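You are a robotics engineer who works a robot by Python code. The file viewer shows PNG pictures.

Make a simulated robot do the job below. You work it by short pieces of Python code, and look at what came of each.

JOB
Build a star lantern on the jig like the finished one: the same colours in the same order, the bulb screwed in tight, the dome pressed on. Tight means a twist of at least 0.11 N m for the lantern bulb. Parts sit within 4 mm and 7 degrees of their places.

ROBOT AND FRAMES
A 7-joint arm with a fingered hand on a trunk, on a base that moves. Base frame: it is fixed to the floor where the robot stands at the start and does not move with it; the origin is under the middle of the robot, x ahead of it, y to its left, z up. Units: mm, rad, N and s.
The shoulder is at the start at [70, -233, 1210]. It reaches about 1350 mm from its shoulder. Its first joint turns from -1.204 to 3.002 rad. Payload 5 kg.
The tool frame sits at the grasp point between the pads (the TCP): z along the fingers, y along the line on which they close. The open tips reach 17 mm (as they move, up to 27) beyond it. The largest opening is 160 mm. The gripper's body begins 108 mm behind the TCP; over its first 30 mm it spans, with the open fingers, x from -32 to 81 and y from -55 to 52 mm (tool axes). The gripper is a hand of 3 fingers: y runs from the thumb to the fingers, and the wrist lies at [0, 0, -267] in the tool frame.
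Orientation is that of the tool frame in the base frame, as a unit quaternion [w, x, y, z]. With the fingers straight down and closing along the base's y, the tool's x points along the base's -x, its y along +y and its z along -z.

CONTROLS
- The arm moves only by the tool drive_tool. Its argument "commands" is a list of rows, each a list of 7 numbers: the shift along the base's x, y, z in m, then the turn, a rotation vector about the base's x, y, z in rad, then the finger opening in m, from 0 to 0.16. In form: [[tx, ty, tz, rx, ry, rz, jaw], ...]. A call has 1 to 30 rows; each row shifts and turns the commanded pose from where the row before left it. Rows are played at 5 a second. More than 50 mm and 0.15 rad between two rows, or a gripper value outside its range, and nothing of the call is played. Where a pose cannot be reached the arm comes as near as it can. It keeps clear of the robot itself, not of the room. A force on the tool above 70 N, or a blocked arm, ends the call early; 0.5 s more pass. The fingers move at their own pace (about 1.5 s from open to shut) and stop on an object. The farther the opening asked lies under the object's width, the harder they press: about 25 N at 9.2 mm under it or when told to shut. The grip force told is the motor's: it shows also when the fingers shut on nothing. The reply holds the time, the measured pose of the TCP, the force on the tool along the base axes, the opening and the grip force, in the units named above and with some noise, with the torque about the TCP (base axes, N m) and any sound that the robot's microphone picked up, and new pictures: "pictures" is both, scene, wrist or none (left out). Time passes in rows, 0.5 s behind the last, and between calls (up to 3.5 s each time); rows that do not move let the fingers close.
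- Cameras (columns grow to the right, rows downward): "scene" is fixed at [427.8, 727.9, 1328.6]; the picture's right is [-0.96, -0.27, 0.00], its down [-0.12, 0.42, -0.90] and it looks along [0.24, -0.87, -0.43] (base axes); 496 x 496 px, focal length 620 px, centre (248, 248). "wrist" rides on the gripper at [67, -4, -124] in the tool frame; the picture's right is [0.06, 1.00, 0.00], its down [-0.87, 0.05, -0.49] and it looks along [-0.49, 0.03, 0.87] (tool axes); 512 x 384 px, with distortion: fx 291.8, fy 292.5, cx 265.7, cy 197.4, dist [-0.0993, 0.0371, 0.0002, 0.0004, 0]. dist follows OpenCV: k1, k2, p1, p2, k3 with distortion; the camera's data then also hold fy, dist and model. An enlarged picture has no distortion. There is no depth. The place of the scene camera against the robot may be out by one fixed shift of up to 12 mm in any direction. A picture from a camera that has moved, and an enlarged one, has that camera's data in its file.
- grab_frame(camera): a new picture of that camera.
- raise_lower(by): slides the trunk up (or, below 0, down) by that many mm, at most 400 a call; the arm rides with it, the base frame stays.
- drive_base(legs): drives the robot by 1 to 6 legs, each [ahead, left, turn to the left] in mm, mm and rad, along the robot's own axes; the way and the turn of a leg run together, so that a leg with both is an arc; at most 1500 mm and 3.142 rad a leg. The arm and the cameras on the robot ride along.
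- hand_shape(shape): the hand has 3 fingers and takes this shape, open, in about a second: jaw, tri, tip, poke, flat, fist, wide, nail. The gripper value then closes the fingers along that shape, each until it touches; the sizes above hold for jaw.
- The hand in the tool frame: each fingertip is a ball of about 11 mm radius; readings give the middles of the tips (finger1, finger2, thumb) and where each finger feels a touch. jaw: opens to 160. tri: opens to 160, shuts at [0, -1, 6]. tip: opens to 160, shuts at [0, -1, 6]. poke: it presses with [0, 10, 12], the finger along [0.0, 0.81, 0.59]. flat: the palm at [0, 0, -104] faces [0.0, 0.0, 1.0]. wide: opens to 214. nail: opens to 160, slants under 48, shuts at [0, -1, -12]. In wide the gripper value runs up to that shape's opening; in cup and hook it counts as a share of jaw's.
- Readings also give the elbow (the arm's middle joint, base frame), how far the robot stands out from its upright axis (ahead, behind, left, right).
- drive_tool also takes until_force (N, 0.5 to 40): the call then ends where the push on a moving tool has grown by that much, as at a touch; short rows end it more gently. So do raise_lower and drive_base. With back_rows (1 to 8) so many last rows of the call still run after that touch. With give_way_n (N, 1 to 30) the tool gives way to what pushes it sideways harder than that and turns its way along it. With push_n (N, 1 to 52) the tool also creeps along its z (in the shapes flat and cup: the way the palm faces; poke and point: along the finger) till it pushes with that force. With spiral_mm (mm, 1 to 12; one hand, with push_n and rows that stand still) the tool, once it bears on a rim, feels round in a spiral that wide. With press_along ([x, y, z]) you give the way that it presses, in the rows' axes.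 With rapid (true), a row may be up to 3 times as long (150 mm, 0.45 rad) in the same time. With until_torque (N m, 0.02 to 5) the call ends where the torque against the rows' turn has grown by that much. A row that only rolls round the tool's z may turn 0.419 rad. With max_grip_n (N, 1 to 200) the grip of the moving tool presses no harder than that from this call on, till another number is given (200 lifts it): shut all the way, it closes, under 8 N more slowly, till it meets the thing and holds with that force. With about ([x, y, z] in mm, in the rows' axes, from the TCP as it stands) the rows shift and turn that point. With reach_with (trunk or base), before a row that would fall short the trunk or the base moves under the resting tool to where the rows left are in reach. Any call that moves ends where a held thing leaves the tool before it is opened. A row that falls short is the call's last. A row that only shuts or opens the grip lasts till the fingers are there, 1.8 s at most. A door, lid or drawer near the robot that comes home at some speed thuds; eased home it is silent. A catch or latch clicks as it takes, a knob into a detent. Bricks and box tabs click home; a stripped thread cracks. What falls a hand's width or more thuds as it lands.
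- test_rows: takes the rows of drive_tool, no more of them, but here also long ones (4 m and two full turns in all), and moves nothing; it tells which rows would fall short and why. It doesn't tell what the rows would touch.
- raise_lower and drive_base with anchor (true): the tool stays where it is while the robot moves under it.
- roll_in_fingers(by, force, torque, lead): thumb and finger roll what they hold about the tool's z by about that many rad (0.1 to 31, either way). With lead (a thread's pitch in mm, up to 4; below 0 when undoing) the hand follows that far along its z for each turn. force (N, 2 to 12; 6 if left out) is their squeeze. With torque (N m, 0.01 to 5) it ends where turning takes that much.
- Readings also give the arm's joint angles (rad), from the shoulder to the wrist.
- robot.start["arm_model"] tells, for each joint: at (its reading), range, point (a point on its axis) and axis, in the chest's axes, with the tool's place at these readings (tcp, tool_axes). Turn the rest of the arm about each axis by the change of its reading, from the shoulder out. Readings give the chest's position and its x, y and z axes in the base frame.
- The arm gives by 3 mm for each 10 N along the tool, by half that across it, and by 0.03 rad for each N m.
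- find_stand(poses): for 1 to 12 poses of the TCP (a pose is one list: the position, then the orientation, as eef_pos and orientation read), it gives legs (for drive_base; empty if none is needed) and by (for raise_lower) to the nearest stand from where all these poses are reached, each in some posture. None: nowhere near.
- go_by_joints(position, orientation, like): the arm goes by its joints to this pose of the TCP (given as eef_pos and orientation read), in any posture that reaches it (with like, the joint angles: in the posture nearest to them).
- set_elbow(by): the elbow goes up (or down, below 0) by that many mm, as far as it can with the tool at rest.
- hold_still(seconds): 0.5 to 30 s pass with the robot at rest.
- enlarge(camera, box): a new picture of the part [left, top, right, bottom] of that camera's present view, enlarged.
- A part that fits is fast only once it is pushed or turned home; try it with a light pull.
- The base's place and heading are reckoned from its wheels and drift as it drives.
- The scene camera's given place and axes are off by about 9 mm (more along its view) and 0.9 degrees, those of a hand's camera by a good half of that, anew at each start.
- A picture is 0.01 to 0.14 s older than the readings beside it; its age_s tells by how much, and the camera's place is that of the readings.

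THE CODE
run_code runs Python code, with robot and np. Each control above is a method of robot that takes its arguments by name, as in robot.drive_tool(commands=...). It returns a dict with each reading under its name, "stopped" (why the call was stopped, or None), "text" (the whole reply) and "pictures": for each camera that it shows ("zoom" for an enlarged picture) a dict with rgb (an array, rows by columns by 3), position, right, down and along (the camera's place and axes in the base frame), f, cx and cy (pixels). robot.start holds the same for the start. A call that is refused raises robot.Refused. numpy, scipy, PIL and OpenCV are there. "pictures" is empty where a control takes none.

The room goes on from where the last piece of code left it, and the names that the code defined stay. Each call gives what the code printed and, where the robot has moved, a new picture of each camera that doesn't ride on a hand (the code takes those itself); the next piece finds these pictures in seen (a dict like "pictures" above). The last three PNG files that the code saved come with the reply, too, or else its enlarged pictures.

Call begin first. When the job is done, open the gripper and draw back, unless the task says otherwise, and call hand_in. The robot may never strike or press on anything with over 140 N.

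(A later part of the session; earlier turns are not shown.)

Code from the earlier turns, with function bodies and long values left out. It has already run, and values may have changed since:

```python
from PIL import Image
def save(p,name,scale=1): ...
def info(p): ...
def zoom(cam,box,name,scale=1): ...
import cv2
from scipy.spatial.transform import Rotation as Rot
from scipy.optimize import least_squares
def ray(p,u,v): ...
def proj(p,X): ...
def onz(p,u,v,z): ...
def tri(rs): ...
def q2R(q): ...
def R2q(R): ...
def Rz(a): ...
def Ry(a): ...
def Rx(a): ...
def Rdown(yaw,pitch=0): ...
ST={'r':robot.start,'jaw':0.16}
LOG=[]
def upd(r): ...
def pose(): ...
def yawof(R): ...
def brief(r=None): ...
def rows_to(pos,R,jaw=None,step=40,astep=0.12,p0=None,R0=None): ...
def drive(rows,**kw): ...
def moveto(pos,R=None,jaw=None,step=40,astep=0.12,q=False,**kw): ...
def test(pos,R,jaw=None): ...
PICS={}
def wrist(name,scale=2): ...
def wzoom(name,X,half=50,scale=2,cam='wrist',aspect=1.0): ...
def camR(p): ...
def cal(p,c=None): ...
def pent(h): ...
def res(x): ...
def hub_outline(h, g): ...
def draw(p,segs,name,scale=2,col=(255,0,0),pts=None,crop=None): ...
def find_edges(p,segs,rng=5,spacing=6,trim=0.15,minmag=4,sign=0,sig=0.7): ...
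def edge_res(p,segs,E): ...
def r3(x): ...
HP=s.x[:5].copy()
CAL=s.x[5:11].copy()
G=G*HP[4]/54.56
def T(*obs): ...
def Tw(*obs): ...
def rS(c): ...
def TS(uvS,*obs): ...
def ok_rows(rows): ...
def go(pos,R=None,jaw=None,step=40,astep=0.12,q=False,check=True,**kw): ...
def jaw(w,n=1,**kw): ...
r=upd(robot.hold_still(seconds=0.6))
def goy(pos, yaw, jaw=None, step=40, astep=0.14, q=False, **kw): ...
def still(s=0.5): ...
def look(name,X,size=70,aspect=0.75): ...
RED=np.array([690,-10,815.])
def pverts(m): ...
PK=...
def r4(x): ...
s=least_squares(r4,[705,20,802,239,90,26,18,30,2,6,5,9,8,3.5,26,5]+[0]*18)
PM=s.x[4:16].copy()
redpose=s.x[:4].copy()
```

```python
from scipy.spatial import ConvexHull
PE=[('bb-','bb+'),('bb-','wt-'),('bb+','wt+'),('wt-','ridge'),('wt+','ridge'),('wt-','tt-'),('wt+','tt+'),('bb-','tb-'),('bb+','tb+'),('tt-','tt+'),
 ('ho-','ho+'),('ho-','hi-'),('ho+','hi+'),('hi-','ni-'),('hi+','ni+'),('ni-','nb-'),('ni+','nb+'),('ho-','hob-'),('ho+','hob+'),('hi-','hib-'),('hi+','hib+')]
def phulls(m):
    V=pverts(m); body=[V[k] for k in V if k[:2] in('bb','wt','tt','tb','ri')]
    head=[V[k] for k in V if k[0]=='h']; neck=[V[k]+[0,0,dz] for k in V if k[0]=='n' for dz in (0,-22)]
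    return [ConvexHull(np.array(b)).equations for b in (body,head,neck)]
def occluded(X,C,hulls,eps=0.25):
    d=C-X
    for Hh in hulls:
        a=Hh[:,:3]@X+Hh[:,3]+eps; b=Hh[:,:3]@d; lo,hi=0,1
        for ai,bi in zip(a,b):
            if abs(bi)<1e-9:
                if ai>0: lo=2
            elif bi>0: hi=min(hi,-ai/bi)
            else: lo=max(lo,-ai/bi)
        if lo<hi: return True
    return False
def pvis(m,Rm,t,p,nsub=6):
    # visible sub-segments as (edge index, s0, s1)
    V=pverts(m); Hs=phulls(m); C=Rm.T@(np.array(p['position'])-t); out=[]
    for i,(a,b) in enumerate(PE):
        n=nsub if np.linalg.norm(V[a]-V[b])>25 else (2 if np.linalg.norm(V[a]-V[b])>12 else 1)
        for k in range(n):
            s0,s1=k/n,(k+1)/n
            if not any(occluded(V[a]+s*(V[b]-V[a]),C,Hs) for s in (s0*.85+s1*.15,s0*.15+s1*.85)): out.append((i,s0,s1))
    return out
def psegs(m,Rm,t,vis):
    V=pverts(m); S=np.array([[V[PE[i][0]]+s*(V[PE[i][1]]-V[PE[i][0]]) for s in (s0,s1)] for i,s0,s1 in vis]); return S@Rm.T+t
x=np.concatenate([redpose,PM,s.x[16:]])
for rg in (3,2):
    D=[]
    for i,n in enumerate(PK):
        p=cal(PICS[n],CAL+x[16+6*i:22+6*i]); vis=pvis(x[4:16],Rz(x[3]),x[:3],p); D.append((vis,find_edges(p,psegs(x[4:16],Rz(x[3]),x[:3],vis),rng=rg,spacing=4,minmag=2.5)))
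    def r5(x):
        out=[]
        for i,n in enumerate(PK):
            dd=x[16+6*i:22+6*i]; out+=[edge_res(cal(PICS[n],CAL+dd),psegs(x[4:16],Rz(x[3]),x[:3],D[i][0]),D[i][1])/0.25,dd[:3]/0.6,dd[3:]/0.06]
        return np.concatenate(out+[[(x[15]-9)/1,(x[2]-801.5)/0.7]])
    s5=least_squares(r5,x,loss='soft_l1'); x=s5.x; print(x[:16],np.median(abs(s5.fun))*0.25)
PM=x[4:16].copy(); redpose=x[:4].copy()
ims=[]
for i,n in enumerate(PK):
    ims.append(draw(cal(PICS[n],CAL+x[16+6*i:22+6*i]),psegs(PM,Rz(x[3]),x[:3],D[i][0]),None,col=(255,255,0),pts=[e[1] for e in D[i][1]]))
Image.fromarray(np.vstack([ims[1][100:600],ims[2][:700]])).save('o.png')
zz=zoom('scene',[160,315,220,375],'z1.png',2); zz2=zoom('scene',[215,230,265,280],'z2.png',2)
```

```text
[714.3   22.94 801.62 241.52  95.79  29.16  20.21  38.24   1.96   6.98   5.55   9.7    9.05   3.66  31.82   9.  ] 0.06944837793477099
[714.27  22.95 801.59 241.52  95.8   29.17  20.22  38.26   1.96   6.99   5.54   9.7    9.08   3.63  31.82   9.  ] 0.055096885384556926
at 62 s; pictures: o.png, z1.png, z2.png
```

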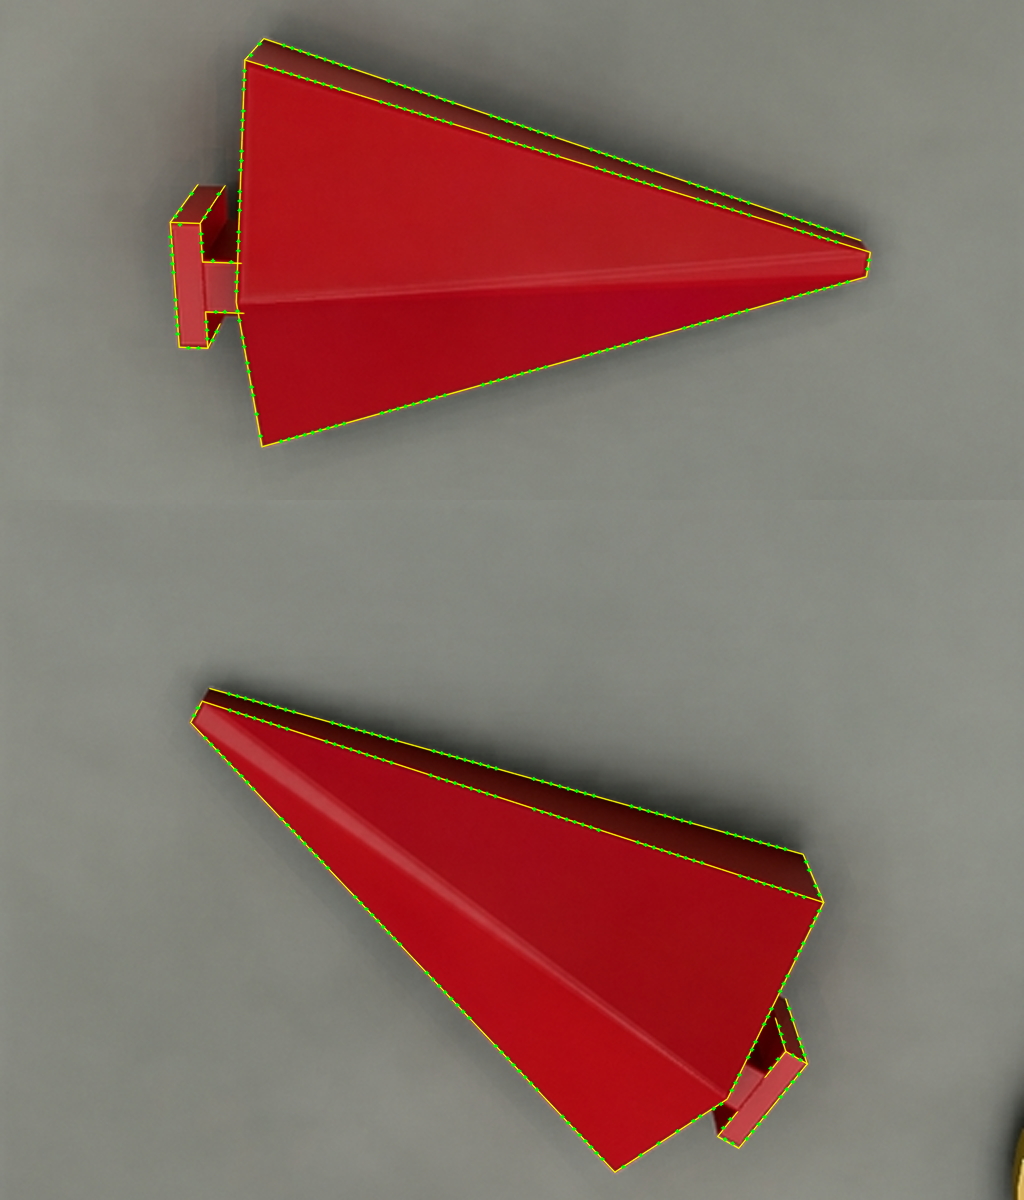

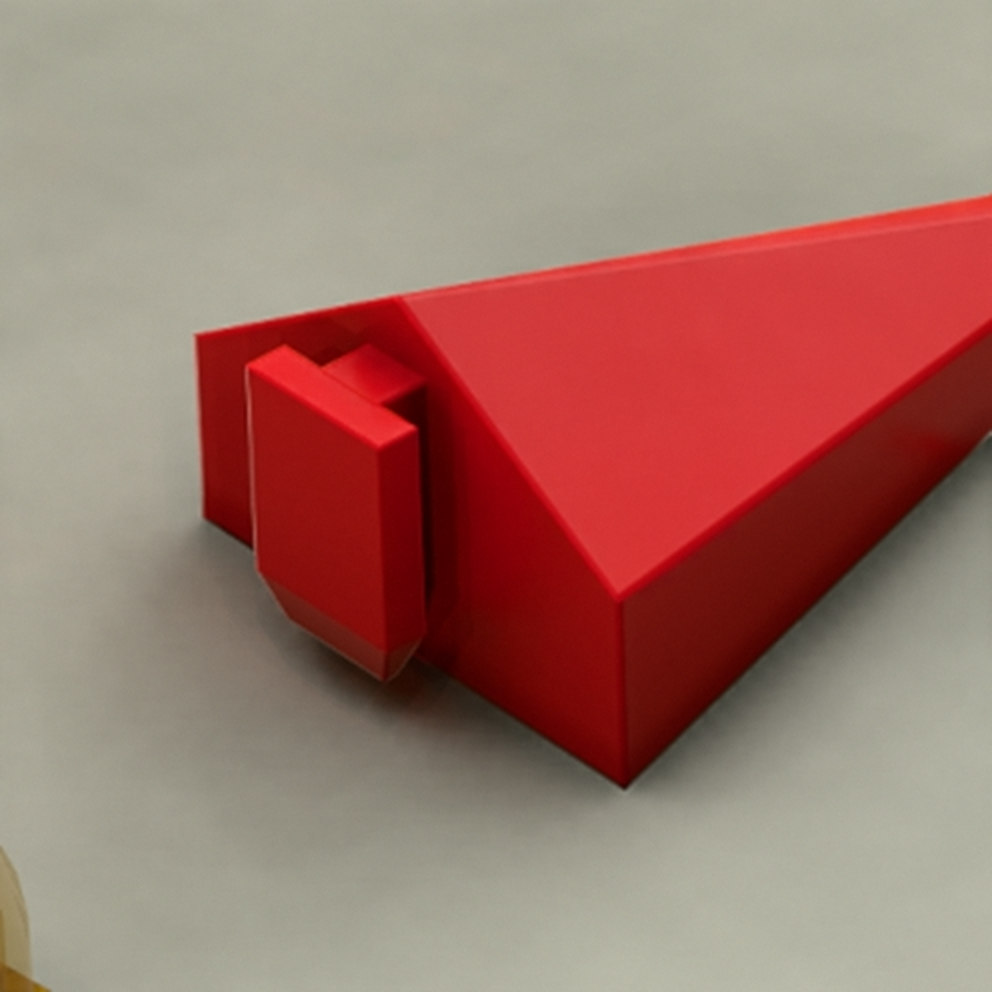

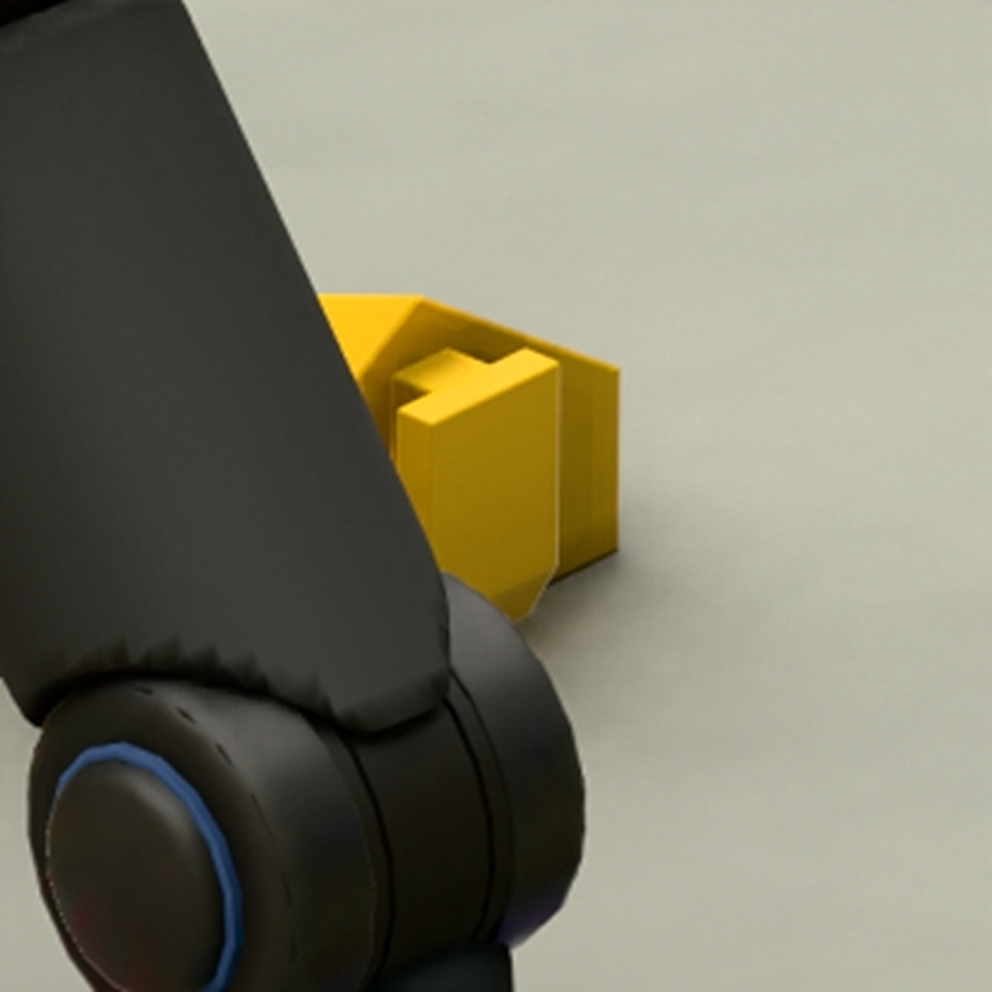

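```python
def settle(pos,R,tol=0.5,n=3,jaw=None):
    for i in range(n):
        p,R0=pose(); e=np.array(pos)-p; a=np.degrees(np.linalg.norm(Rot.from_matrix(R@R0.T).as_rotvec()))
        if np.linalg.norm(e)<tol and a<0.35: break
        drive(rows_to(pos,R,jaw)+[[0]*6+[jaw or ST['jaw']]])
    brief()
def pregrasp(pp,off=-5,xg=29,z=850,w=0.074,yaw=None):
    phi=pp[3] if yaw is None else yaw
    g=pp[:3]+Rz(phi)@np.array([xg,0,0]); g[2]=z
    goy(g,phi+off,jaw=w); settle(g,Rdown(phi+off)); return g
def fit_point(p,Rm,t,dof=6,rngs=(6,4,2.5,2),prior=(3,3),show=None,dark=38):
    Rm=Rm.copy(); t=np.array(t,float); R0,t0=Rm.copy(),t.copy(); piv=np.array([25,0,15.])
    def unpack(x):
        if dof==3: x=np.array([x[0],x[1],0,0,0,x[2]])
        R=R0@Rot.from_rotvec(np.radians(x[3:])).as_matrix(); return R,t0+R0@(x[:3]+piv)-R@piv
    x=np.zeros(dof); g=p['rgb'].astype(float).max(2); dk=cv2.dilate((cv2.GaussianBlur(g,(0,0),1.5)<dark).astype(np.uint8),np.ones((5,5),np.uint8))
    for rg in rngs:
        Rm,t=unpack(x); vis=pvis(PM,Rm,t,p); E=find_edges(p,psegs(PM,Rm,t,vis),rng=rg,spacing=4,minmag=2.5)
        E=[e for e in E if not dk[int(e[1][1]),int(e[1][0])]]
        pr=np.array([prior[0]]*3+[prior[1]]*3) if dof==6 else np.array([prior[0]]*2+[prior[1]])
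        s=least_squares(lambda x:np.concatenate([edge_res(p,psegs(PM,*unpack(x),vis),E)/0.25,x/pr]),x,loss='cauchy',f_scale=max(1,rg-1.5)); x=s.x
    Rm,t=unpack(x); r=abs(s.fun[:-dof])*0.25
    q=(len(r),round(float(np.median(r)),2),round(float((r<0.5).mean()),2))
    im=draw(p,psegs(PM,Rm,t,vis),show,col=(255,255,0),pts=[e[1] for e in E])
    return Rm,t,q,im
g=pregrasp(redpose)
z=look('r4',redpose[:3]+Rz(redpose[3])@[35,0,15],90)
Rm,t,q,_=fit_point(cal(z),Rz(redpose[3]),redpose[:3],dof=3,show='o.png'); print(t,Rot.from_matrix(Rm).as_euler('ZYX',degrees=True),q)
```

```text
t 64.0 pos [700.8, -2.2, 847.9] ypr [-123.28    0.01   -0.26] F [0.4, -0.1, -0.1] T [0.0, 0.01, -0.02] gap 71.9 grip 0.0 stop None
t 65.9 pos [700.1, -2.8, 849.8] ypr [-123.28    0.36   -0.19] F [0.4, 0.5, 0.7] T [-0.05, 0.0, 0.0] gap 73.7 grip 0.1 stop None
[714.35  22.81 801.59] [-118.18    0.      0.  ] (1, 0.0, 1.0)
at 66 s; pictures: scene, r4.png, o.png
```

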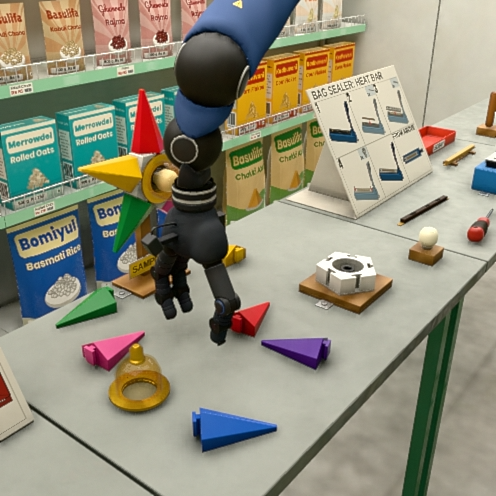

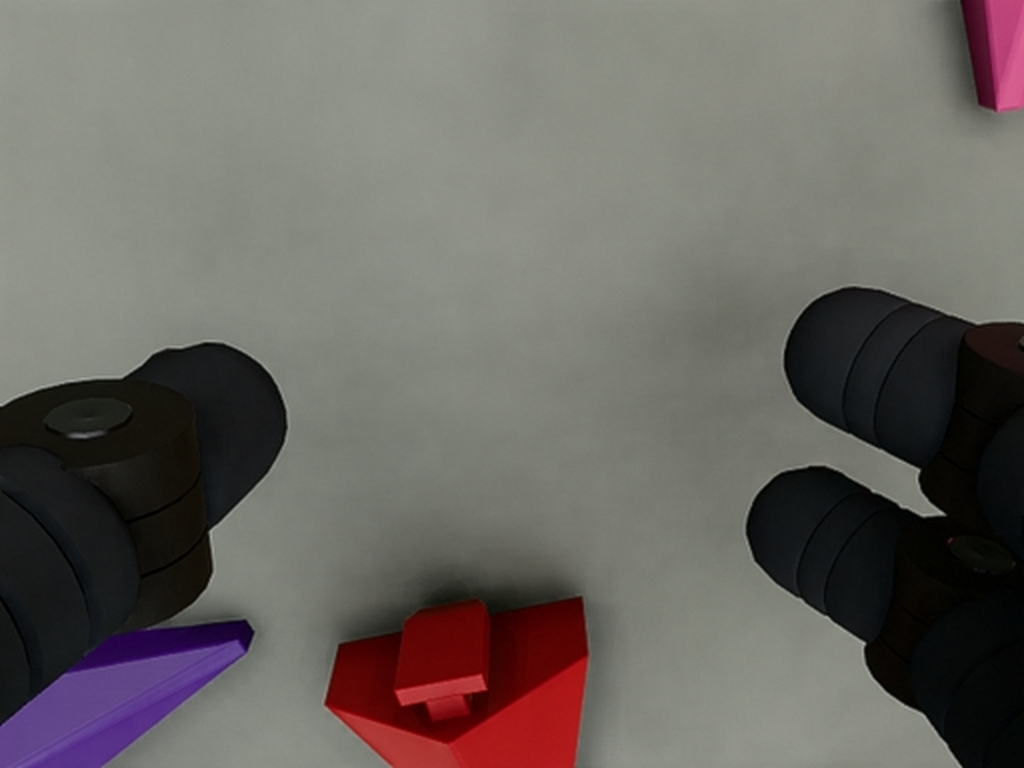

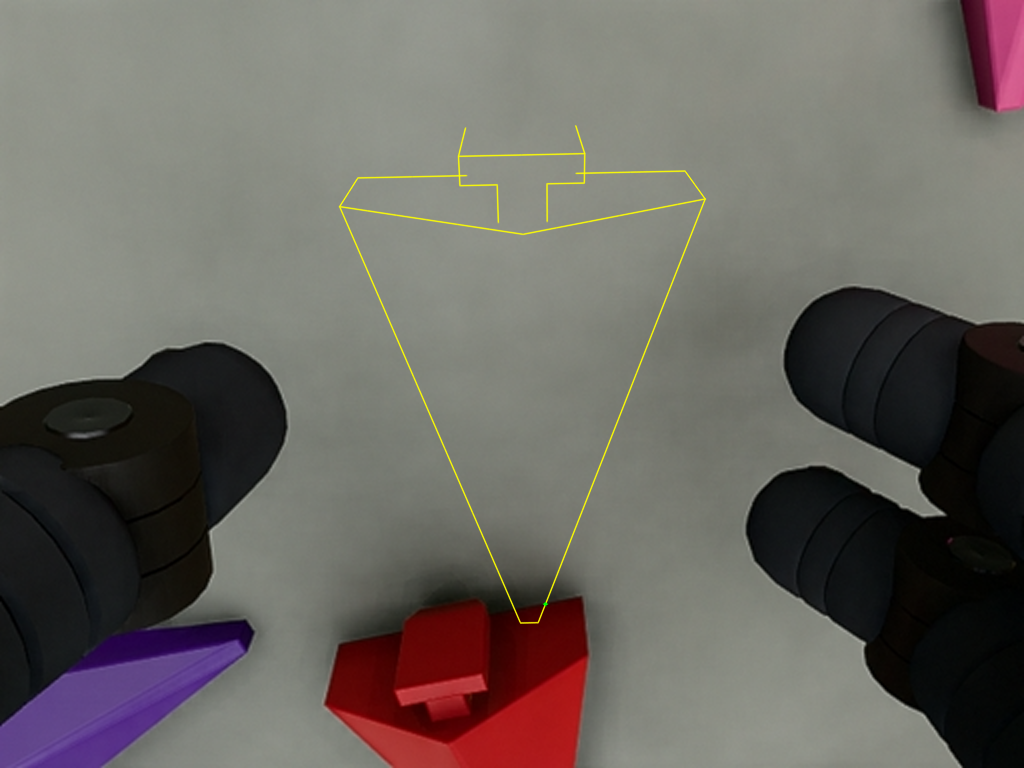

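```python
print(ST['r']['text'])
def upd(r):
    if 'eef_pos' in r:
        ST['r']=r; LOG.append(r['text'])
        for l in r['text'].split('\n'):
            if any(w in l.lower() for w in ('sound','heard','click','thud','crack','microphone')): print('!!',l)
    return r
p=cal(PICS['r4']); a=onz(p,339/2,645/2,801.6); b=onz(p,583/2,597/2,801.6); print(a,b,np.linalg.norm(a-b))
c=(a+b)/2; phi=np.degrees(np.arctan2(*(b-a)[1::-1]))-90; phi%=360; print(c,phi)
goy([700,-3,910],236.5,step=25)
goy([655,-70,910],230,step=25)
z=look('r5',c+Rz(phi)@[35,0,15],90)
Rm,t,q,_=fit_point(cal(z),Rz(phi),c,dof=3,show='o.png',rngs=(10,6,4,2)); print(t,Rot.from_matrix(Rm).as_euler('ZYX',degrees=True),q)
wrist('w')
```

```text
t: 66.4
eef_pos: [700.1, -2.6, 849.9]
orientation: [-0.003, 0.88, 0.475, 0.002]
force: [-0.3, 0.4, -0.8]
mean force: [-0.18, 0.2, 0.1]
torque: [0.0, 0.02, 0.0]
finger_gap: 73.7
grip_force: 0.1
shape: jaw
fingertips: [[14.9, 46.7, 6.2], [-15.6, 45.9, 6.2], [0.2, -48.4, 4.6]]
joint angles: [2.077, 0.232, -2.269, 1.909, -0.881, 0.284, -2.529]
elbow: [567.7, -335.9, 1454.4]
trunk travel left (down, up): [-601.0, 339.0]
robot x, y, heading: [-0.5, 2.0, -0.0]
stands out: [788.0, 280.0, 280.0, 425.0]
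chest position: [6.7, -2.8, 1209.0]
chest axes: [[1.0, 0.0, -0.0048], [0.0, 1.0, 0.0022], [0.0048, -0.0022, 1.0]]
[624.42 -50.41 801.6 ] [680.7 -66.1 801.6] 58.42621656232354
[652.56 -58.26 801.6 ] 254.42257310375103
t 68.1 pos [699.8, -3.8, 910.7] ypr [-123.69    0.05    0.16] F [0.7, -1.0, 0.7] T [-0.01, 0.02, 0.03] gap 73.8 grip 0.0 stop None
t 69.4 pos [653.9, -69.7, 907.8] ypr [-129.95   -0.21   -0.1 ] F [-0.4, -0.3, -0.2] T [0.01, -0.02, 0.0] gap 73.8 grip 0.1 stop None
[653.17 -57.92 801.6 ] [-105.77    0.      0.  ] (151, 0.26, 0.89)
at 70 s; pictures: scene, r5.png, o.png, w.png
```

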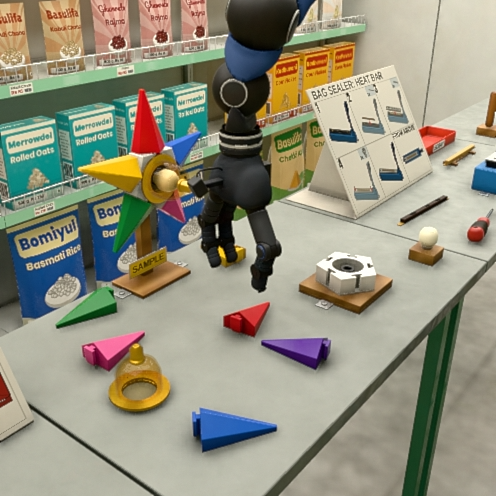

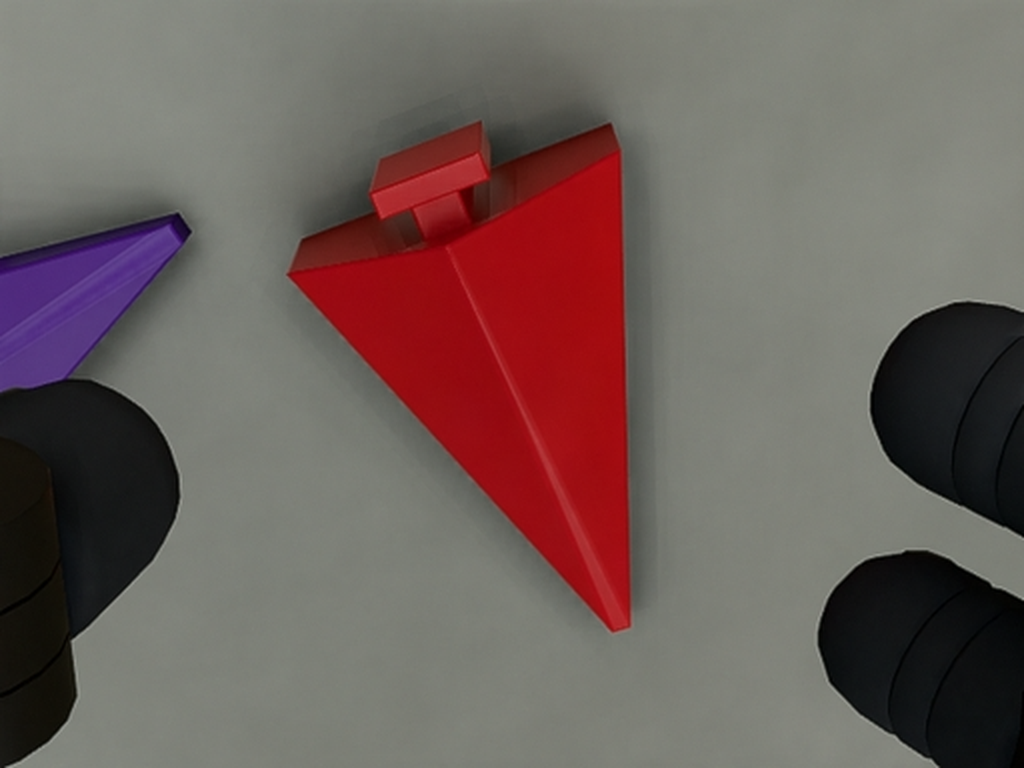

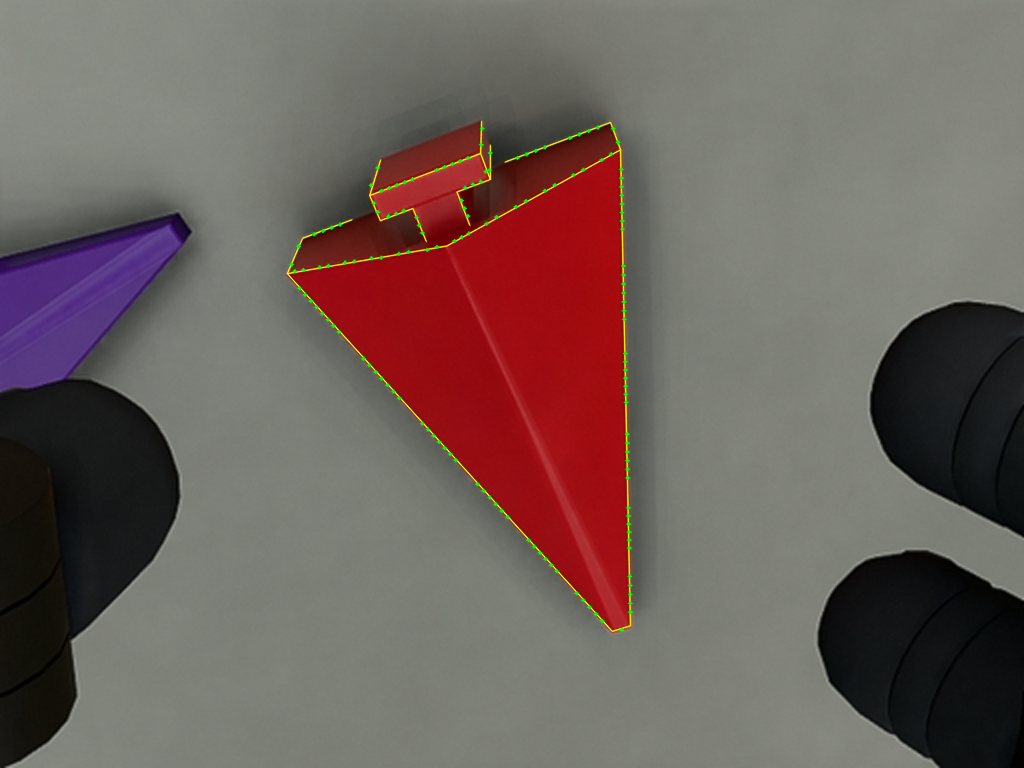

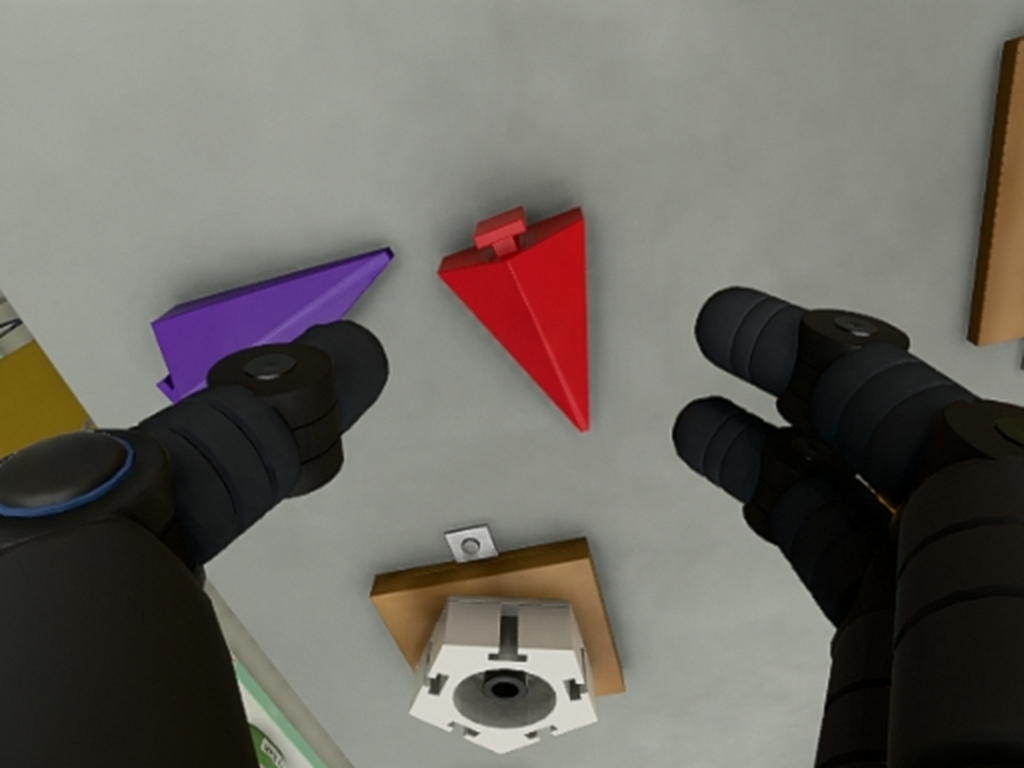

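```python
def eul(R): return Rot.from_matrix(R).as_euler('ZYX',degrees=True)
def remeasure(pp,name='m',show='o.png'):
    z=look(name,pp[:3]+Rz(pp[3])@[35,0,15],90)
    Rm,t,q,_=fit_point(cal(z),Rz(pp[3]),pp[:3],dof=3,show=show,rngs=(12,8,5,3,2))
    ph=eul(Rm)[0]; ph+=360*round((pp[3]-ph)/360); print('point',t,round(ph,2),q)
    if q[0]<60 or q[1]>0.8: raise RuntimeError('poor fit')
    return np.array([*t,ph])
def gpos(pp,z,xg=29):
    g=pp[:3]+Rz(pp[3])@np.array([xg,0,0]); g[2]=z; return g
redpose=np.array([653.17,-57.92,801.6,254.23])
goy(gpos(redpose,900),redpose[3]-5,step=20)
goy(gpos(redpose,855),redpose[3]-5,step=10)
redpose=remeasure(redpose)
settle(gpos(redpose,850),Rdown(redpose[3]-5))
r=go(gpos(redpose,820.5),Rdown(redpose[3]-5),step=4,until_force=3)
redpose=remeasure(redpose)
print(ST['r']['text']); p,R=pose(); print('TCP in point frame',Rz(redpose[3]).T@(p-redpose[:3]))
```

```text
t 70.8 pos [646.1, -85.7, 902.2] ypr [-110.78   -0.41   -0.01] F [1.0, -0.4, 0.5] T [0.01, 0.02, -0.05] gap 73.8 grip 0.1 stop None
t 72.3 pos [645.2, -85.1, 854.5] ypr [-110.94    0.16   -0.03] F [1.2, -0.2, -0.1] T [0.04, 0.01, -0.04] gap 73.8 grip 0.1 stop None
point [652.41 -57.14 801.6 ] 254.23 (146, 0.27, 0.75)
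t 74.5 pos [643.8, -84.4, 851.9] ypr [-110.78    0.32   -0.06] F [0.9, 0.2, -0.3] T [-0.01, 0.01, 0.0] gap 73.8 grip 0.1 stop None
t 76.6 pos [644.4, -85.6, 819.5] ypr [-110.94   -0.06    0.09] F [0.2, 0.9, -0.7] T [-0.01, 0.02, 0.01] gap 73.8 grip 0.0 stop None
point [651.87 -56.41 801.6 ] 254.22 (134, 0.2, 0.75)
t: 77.1
eef_pos: [644.4, -85.7, 819.1]
orientation: [0.001, 0.824, 0.567, 0.0]
force: [0.1, -0.7, 0.4]
mean force: [0.13, 0.24, -0.55]
torque: [0.01, 0.01, 0.03]
finger_gap: 73.8
grip_force: 0.1
shape: jaw
fingertips: [[14.9, 46.7, 6.2], [-15.6, 45.9, 6.2], [0.2, -48.4, 4.6]]
joint angles: [2.051, 0.386, -2.29, 2.08, -0.916, 0.148, -2.765]
elbow: [554.2, -417.5, 1433.8]
trunk travel left (down, up): [-601.0, 339.0]
robot x, y, heading: [-0.5, 2.0, -0.0]
stands out: [735.0, 280.0, 280.0, 515.0]
chest position: [5.5, -3.3, 1210.0]
chest axes: [[1.0, 0.0, -0.0046], [0.0, 1.0, 0.0029], [0.0046, -0.0029, 1.0]]
TCP in point frame [30.22  0.78 17.5 ]
at 77 s; pictures: scene, m.png, o.png
```

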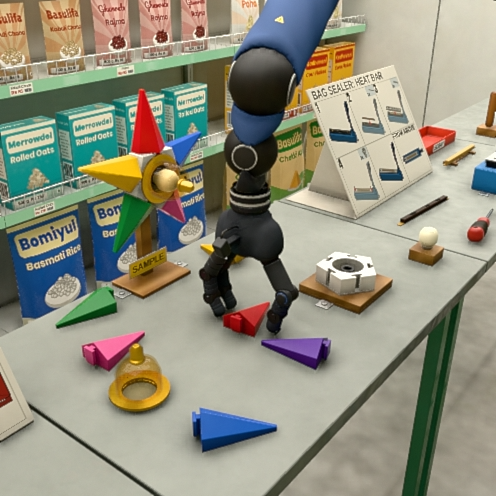

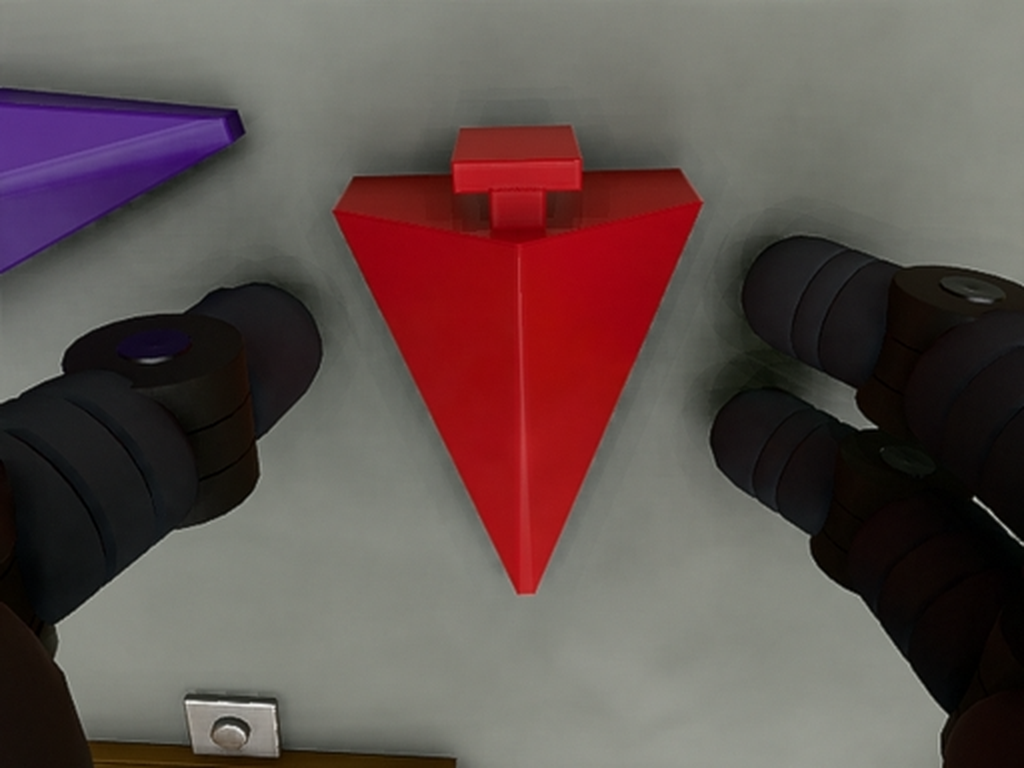

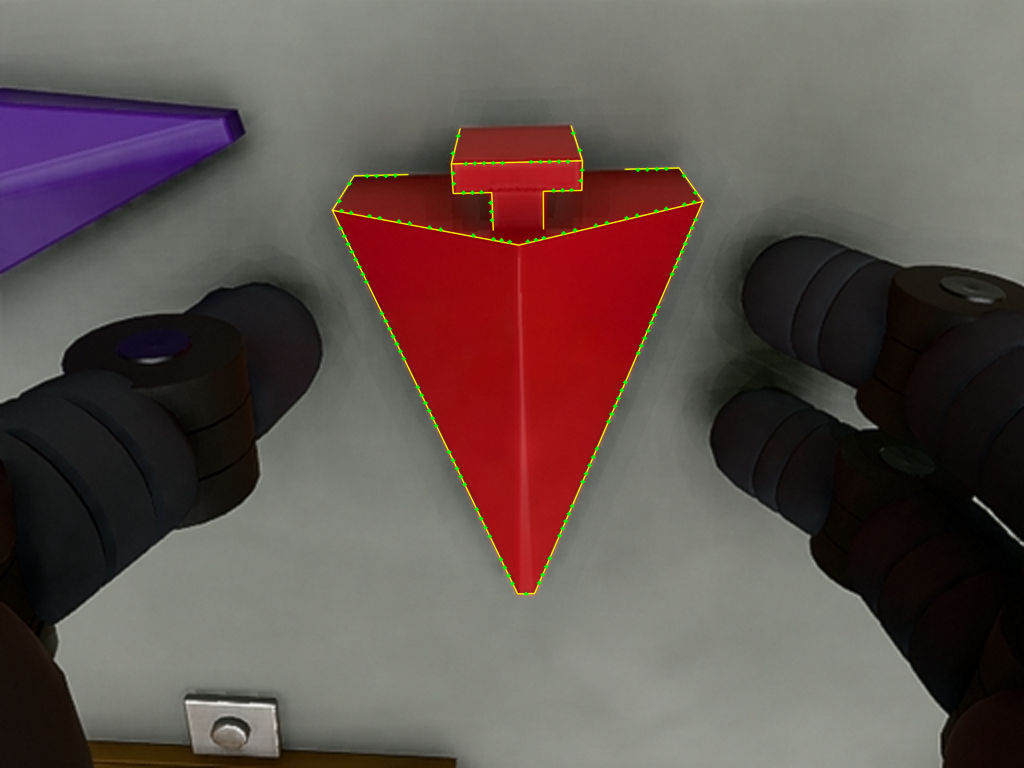

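```python
def tips(r=None):
    r=r or ST['r']; print('gap',r['finger_gap'],'grip',r['grip_force'],'tips',r['fingertips'],'touch',r.get('touch'),'F',r['force'],'T',r['torque'],'pos',r['eef_pos'])
jaw(0.056,2); tips()
jaw(0.0,3,max_grip_n=5); tips()
z=look('m',redpose[:3]+Rz(redpose[3])@[35,0,15],90)
Rm,t,q,im1=fit_point(cal(z),Rz(redpose[3]),redpose[:3],dof=6,show='o1.png',rngs=(14,10,6,4,2)); print(t,eul(Rm),q)
jaw(0.0,3,max_grip_n=16); tips()
z=look('m',redpose[:3]+Rz(redpose[3])@[35,0,15],90)
Rm,t,q,im1=fit_point(cal(z),Rm,t,dof=6,show='o2.png',rngs=(14,10,6,4,2)); print(t,eul(Rm),q)
print(ST['r']['text'])
```

```text
gap 54.5 grip 0.0 tips [[15.1, 39.1, 7.1], [-14.8, 37.6, 7.2], [0.5, -38.8, 5.0]] touch None F [-0.4, 0.3, 0.4] T [0.0, 0.03, 0.03] pos [644.3, -85.7, 819.1]
gap 37.5 grip 3.8 tips [[15.2, 30.9, 7.1], [-15.1, 25.3, 6.7], [0.4, -33.2, 5.1]] touch [[17.6, 21.7, 6.8], [-13.1, 15.1, 5.1], [3.1, -22.3, 4.7]] F [0.1, -0.2, 0.8] T [-0.03, -0.01, 0.01] pos [644.3, -85.7, 819.1]
[651.91 -55.47 801.29] [-106.93   -0.18   -0.57] (112, 0.13, 0.89)
gap 36.9 grip 16.3 tips [[15.2, 29.7, 6.2], [-15.2, 23.7, 5.8], [-0.3, -31.0, 4.6]] touch [[17.8, 22.0, 6.1], [-13.2, 14.9, 5.7], [2.8, -23.2, 5.3]] F [-0.5, -0.6, -0.2] T [0.0, -0.01, 0.02] pos [644.3, -85.7, 819.2]
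[652.26 -55.56 801.53] [-106.91   -1.12   -0.94] (114, 0.13, 0.87)
t: 81.9
eef_pos: [644.3, -85.7, 819.1]
orientation: [0.001, 0.824, 0.567, 0.0]
force: [0.0, -0.1, -0.5]
mean force: [-0.19, -0.18, -0.06]
torque: [0.01, -0.01, 0.02]
finger_gap: 36.9
grip_force: 16.4
shape: jaw
fingertips: [[15.2, 29.7, 6.2], [-15.2, 23.7, 5.8], [0.3, -30.2, 4.3]]
touch: [[16.5, 22.2, 5.5], [-13.4, 15.4, 6.5], [2.5, -23.1, 5.1]]
joint angles: [2.051, 0.386, -2.29, 2.08, -0.916, 0.148, -2.765]
elbow: [554.2, -417.5, 1433.8]
trunk travel left (down, up): [-601.0, 339.0]
robot x, y, heading: [-0.5, 2.0, -0.0]
stands out: [727.0, 280.0, 280.0, 515.0]
chest position: [5.5, -3.3, 1210.0]
chest axes: [[1.0, 0.0, -0.0046], [0.0, 1.0, 0.0029], [0.0046, -0.0029, 1.0]]
at 82 s; pictures: scene, o1.png, m.png, o2.png
```

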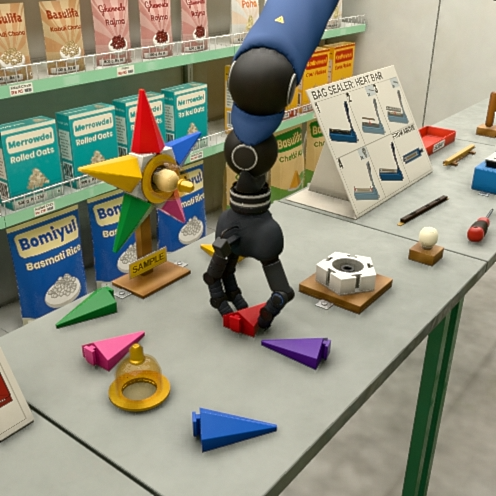

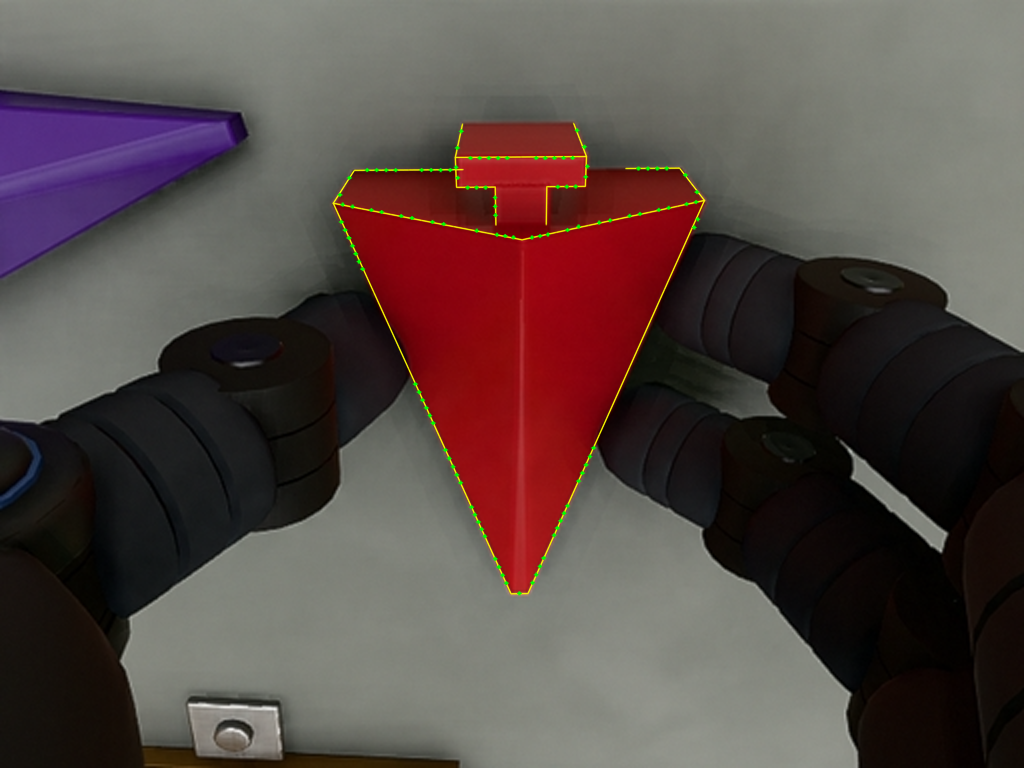

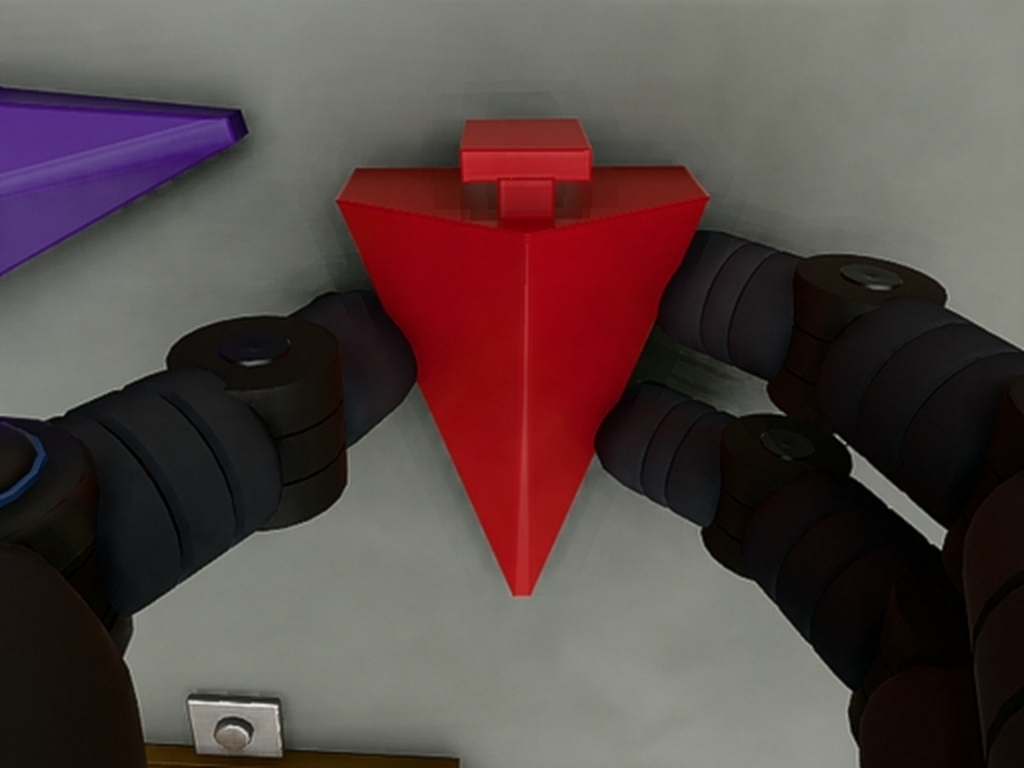

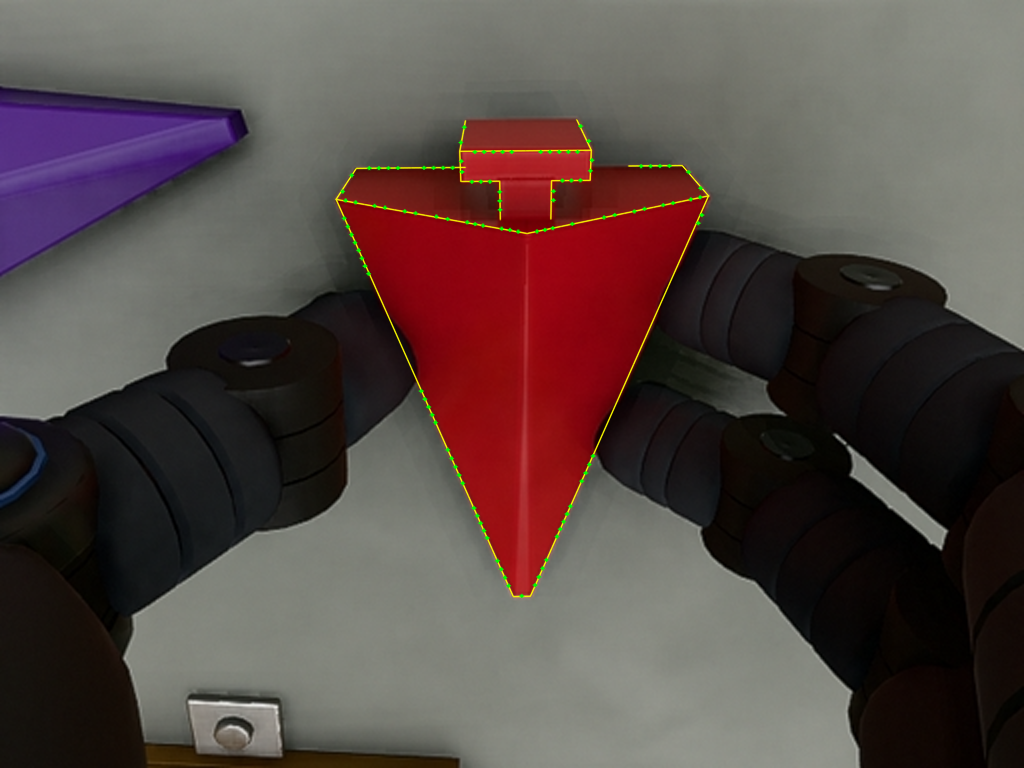

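```python
def set_inhand(Rm,t,p=None):
    pp,R=p or pose(); ST['H']=(R.T@Rm,R.T@(t-pp))
def held():
    p,R=pose(); return R@ST['H'][0],p+R@ST['H'][1]
def tool_for(Rm,t):
    R=Rm@ST['H'][0].T; return t-R@ST['H'][1],R
AP=HP[4]*np.cos(np.radians(36))
def slot_pose(ang,dz,gap=0.7):
    # dz: height of the point's bottom over the hub's top
    return Rz(ang),np.array([HP[0],HP[1],HP[2]+dz])+Rz(ang)@[AP+gap,0,0]
def fit_hub(z,rngs=(10,6,3,2)):
    segs=hub_outline(HP,G); rgb=z['rgb'].astype(float); sat=(rgb.max(2)-rgb.min(2))/(rgb.max(2)+1)
    white=((sat<0.2)&(rgb.max(2)>110)); d=np.zeros(6)
    for rg in rngs:
        p=cal(z,CAL+d); E0=find_edges(p,segs,rng=rg,spacing=4,minmag=5); E=[]
        for i,q in E0:
            a,b=proj(p,segs[i]); tt=(b-a)/np.linalg.norm(b-a); n=np.array([-tt[1],tt[0]])
            mid=segs[i].mean(0); dirv=segs[i][1]-segs[i][0]; ins=proj(p,mid+np.cross([0,0,1],dirv)/np.linalg.norm(dirv))[0]-proj(p,mid)[0]
            n=n*np.sign(n@ins); u=(q+3*n).astype(int); u2=(q-3*n).astype(int)
            if 0<=u[0]<512 and 0<=u[1]<384 and 0<=u2[0]<512 and 0<=u2[1]<384 and white[u[1],u[0]] and rgb[u[1],u[0]].mean()>rgb[u2[1],u2[0]].mean(): E.append((i,q))
        s=least_squares(lambda d:np.concatenate([edge_res(cal(z,CAL+d),segs,E)/0.25,d[:3]/1.5,d[3:]/0.15]),d,loss='cauchy',f_scale=max(1,rg-1.5)); d=s.x
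    r=abs(s.fun[:-6])*0.25
    return cal(z,CAL+d),d,(len(r),round(float(np.median(r)),2),round(float((r<0.5).mean()),2)),E
def measure_slot(ang,name='m',rngs=(10,6,4,2),size=95):
    Rm,t=held(); z=look(name,t+Rm@[12,0,15],size)
    Rm,t=held()
    Rm,t,q,_=fit_point(cal(z),Rm,t,dof=6,rngs=rngs); set_inhand(Rm,t)
    p2,d,qh,E=fit_hub(z)
    p1=cal(z); Rc=camR(p2)@camR(p1).T
    Rm2=Rc@Rm; t2=p2['position']+Rc@(t-p1['position'])
    Rs,ts=slot_pose(ang,0,0); rel=Rs.T@(t2-ts); e=eul(Rs.T@Rm2); foot=Rs.T@(t2+Rm2@[-7.6,0,6]-ts)+[7.6,0,-6]
    print('rel',rel,'ypr',e,'foot',foot,'fit',q,'hub',qh,d[:3])
    segs=np.concatenate([psegs(PM,Rm2,t2,pvis(PM,Rm2,t2,p2)),hub_outline(HP,G)])
    draw(p2,segs,'o.png',col=(255,255,0),pts=[e[1] for e in E])
    if q[0]<40 or q[1]>0.5 or qh[0]<25 or qh[1]>0.5: raise RuntimeError('poor fit')
    return Rm2,t2
set_inhand(Rm,t)
go(pose()[0]+[0,0,25],step=8); tips()
goy([570,-140,925],249,step=25)
goy([545,-225,925],-26,astep=0.14); tips()
p,R=tool_for(*slot_pose(-22,8)); print(p,yawof(R))
go(p+[0,0,25],R,step=20); go(p,R,step=8)
Rm2,t2=measure_slot(-22); print(ST['r']['text'])
```

```text
t 83.1 pos [644.8, -84.8, 843.9] ypr [-110.94   -0.06    0.09] F [-0.8, -1.0, -0.3] T [-0.02, 0.01, -0.01] gap 36.9 grip 15.7 stop None
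gap 36.9 grip 15.7 tips [[15.2, 29.7, 6.2], [-15.2, 23.7, 5.8], [0.3, -30.2, 4.3]] touch [[17.2, 22.2, 6.2], [-13.4, 15.9, 6.0], [2.6, -23.2, 5.3]] F [-0.8, -1.0, -0.3] T [-0.02, 0.01, -0.01] pos [644.8, -84.8, 843.9]
t 84.5 pos [569.5, -139.5, 924.9] ypr [-110.94    0.03    0.16] F [0.1, -0.4, -0.2] T [-0.03, 0.03, 0.01] gap 36.9 grip 16.7 stop None
t 92.5 pos [544.7, -226.5, 925.8] ypr [-26.13  -0.16  -0.2 ] F [-0.4, 0.6, -0.2] T [0.03, -0.01, -0.02] gap 36.5 grip 15.7 stop None
gap 36.5 grip 15.7 tips [[15.2, 29.7, 6.2], [-15.2, 23.7, 5.8], [0.3, -30.2, 4.3]] touch [[17.5, 22.5, 5.3], [-12.8, 15.0, 5.9], [3.1, -22.9, 4.8]] F [-0.4, 0.6, -0.2] T [0.03, -0.01, -0.02] pos [544.7, -226.5, 925.8]
[ 580.83 -267.04  876.  ] [-26.01   1.12   0.95]
t 93.4 pos [581.7, -269.0, 899.8] ypr [-26.12   1.38   0.86] F [-0.8, -0.1, 0.0] T [0.01, 0.0, 0.01] gap 36.5 grip 16.1 stop None
t 94.4 pos [578.7, -265.2, 877.2] ypr [-25.53   0.86   1.21] F [-0.1, -0.1, 0.2] T [0.02, 0.01, 0.02] gap 36.5 grip 16.1 stop None
rel [-1.24  1.97 10.76] ypr [ 0.62  1.13 -0.01] foot [-1.12  1.89 10.91] fit (96, 0.05, 0.83) hub (99, 0.04, 0.95) [ 1.14  0.92 -0.93]
t: 94.9
eef_pos: [578.8, -265.2, 877.1]
orientation: [-0.005, 0.221, 0.975, 0.012]
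force: [-0.2, -0.4, 0.0]
mean force: [0.08, 0.17, -0.15]
torque: [-0.04, 0.03, -0.04]
finger_gap: 36.5
grip_force: 15.9
shape: jaw
fingertips: [[15.2, 29.7, 6.2], [-15.2, 23.7, 5.8], [0.3, -30.2, 4.3]]
touch: [[17.4, 22.1, 6.1], [-13.5, 14.6, 6.0], [2.3, -23.4, 5.9]]
joint angles: [2.107, 0.855, -2.199, 2.279, -1.173, 0.136, 1.789]
elbow: [417.6, -639.2, 1391.3]
trunk travel left (down, up): [-601.0, 339.0]
robot x, y, heading: [-0.5, 2.0, -0.0]
stands out: [637.0, 280.0, 280.0, 738.0]
chest position: [4.2, -5.2, 1209.8]
chest axes: [[1.0, 0.0, -0.0038], [0.0, 1.0, 0.0045], [0.0038, -0.0045, 1.0]]
at 95 s; pictures: scene, m.png, o.png
```

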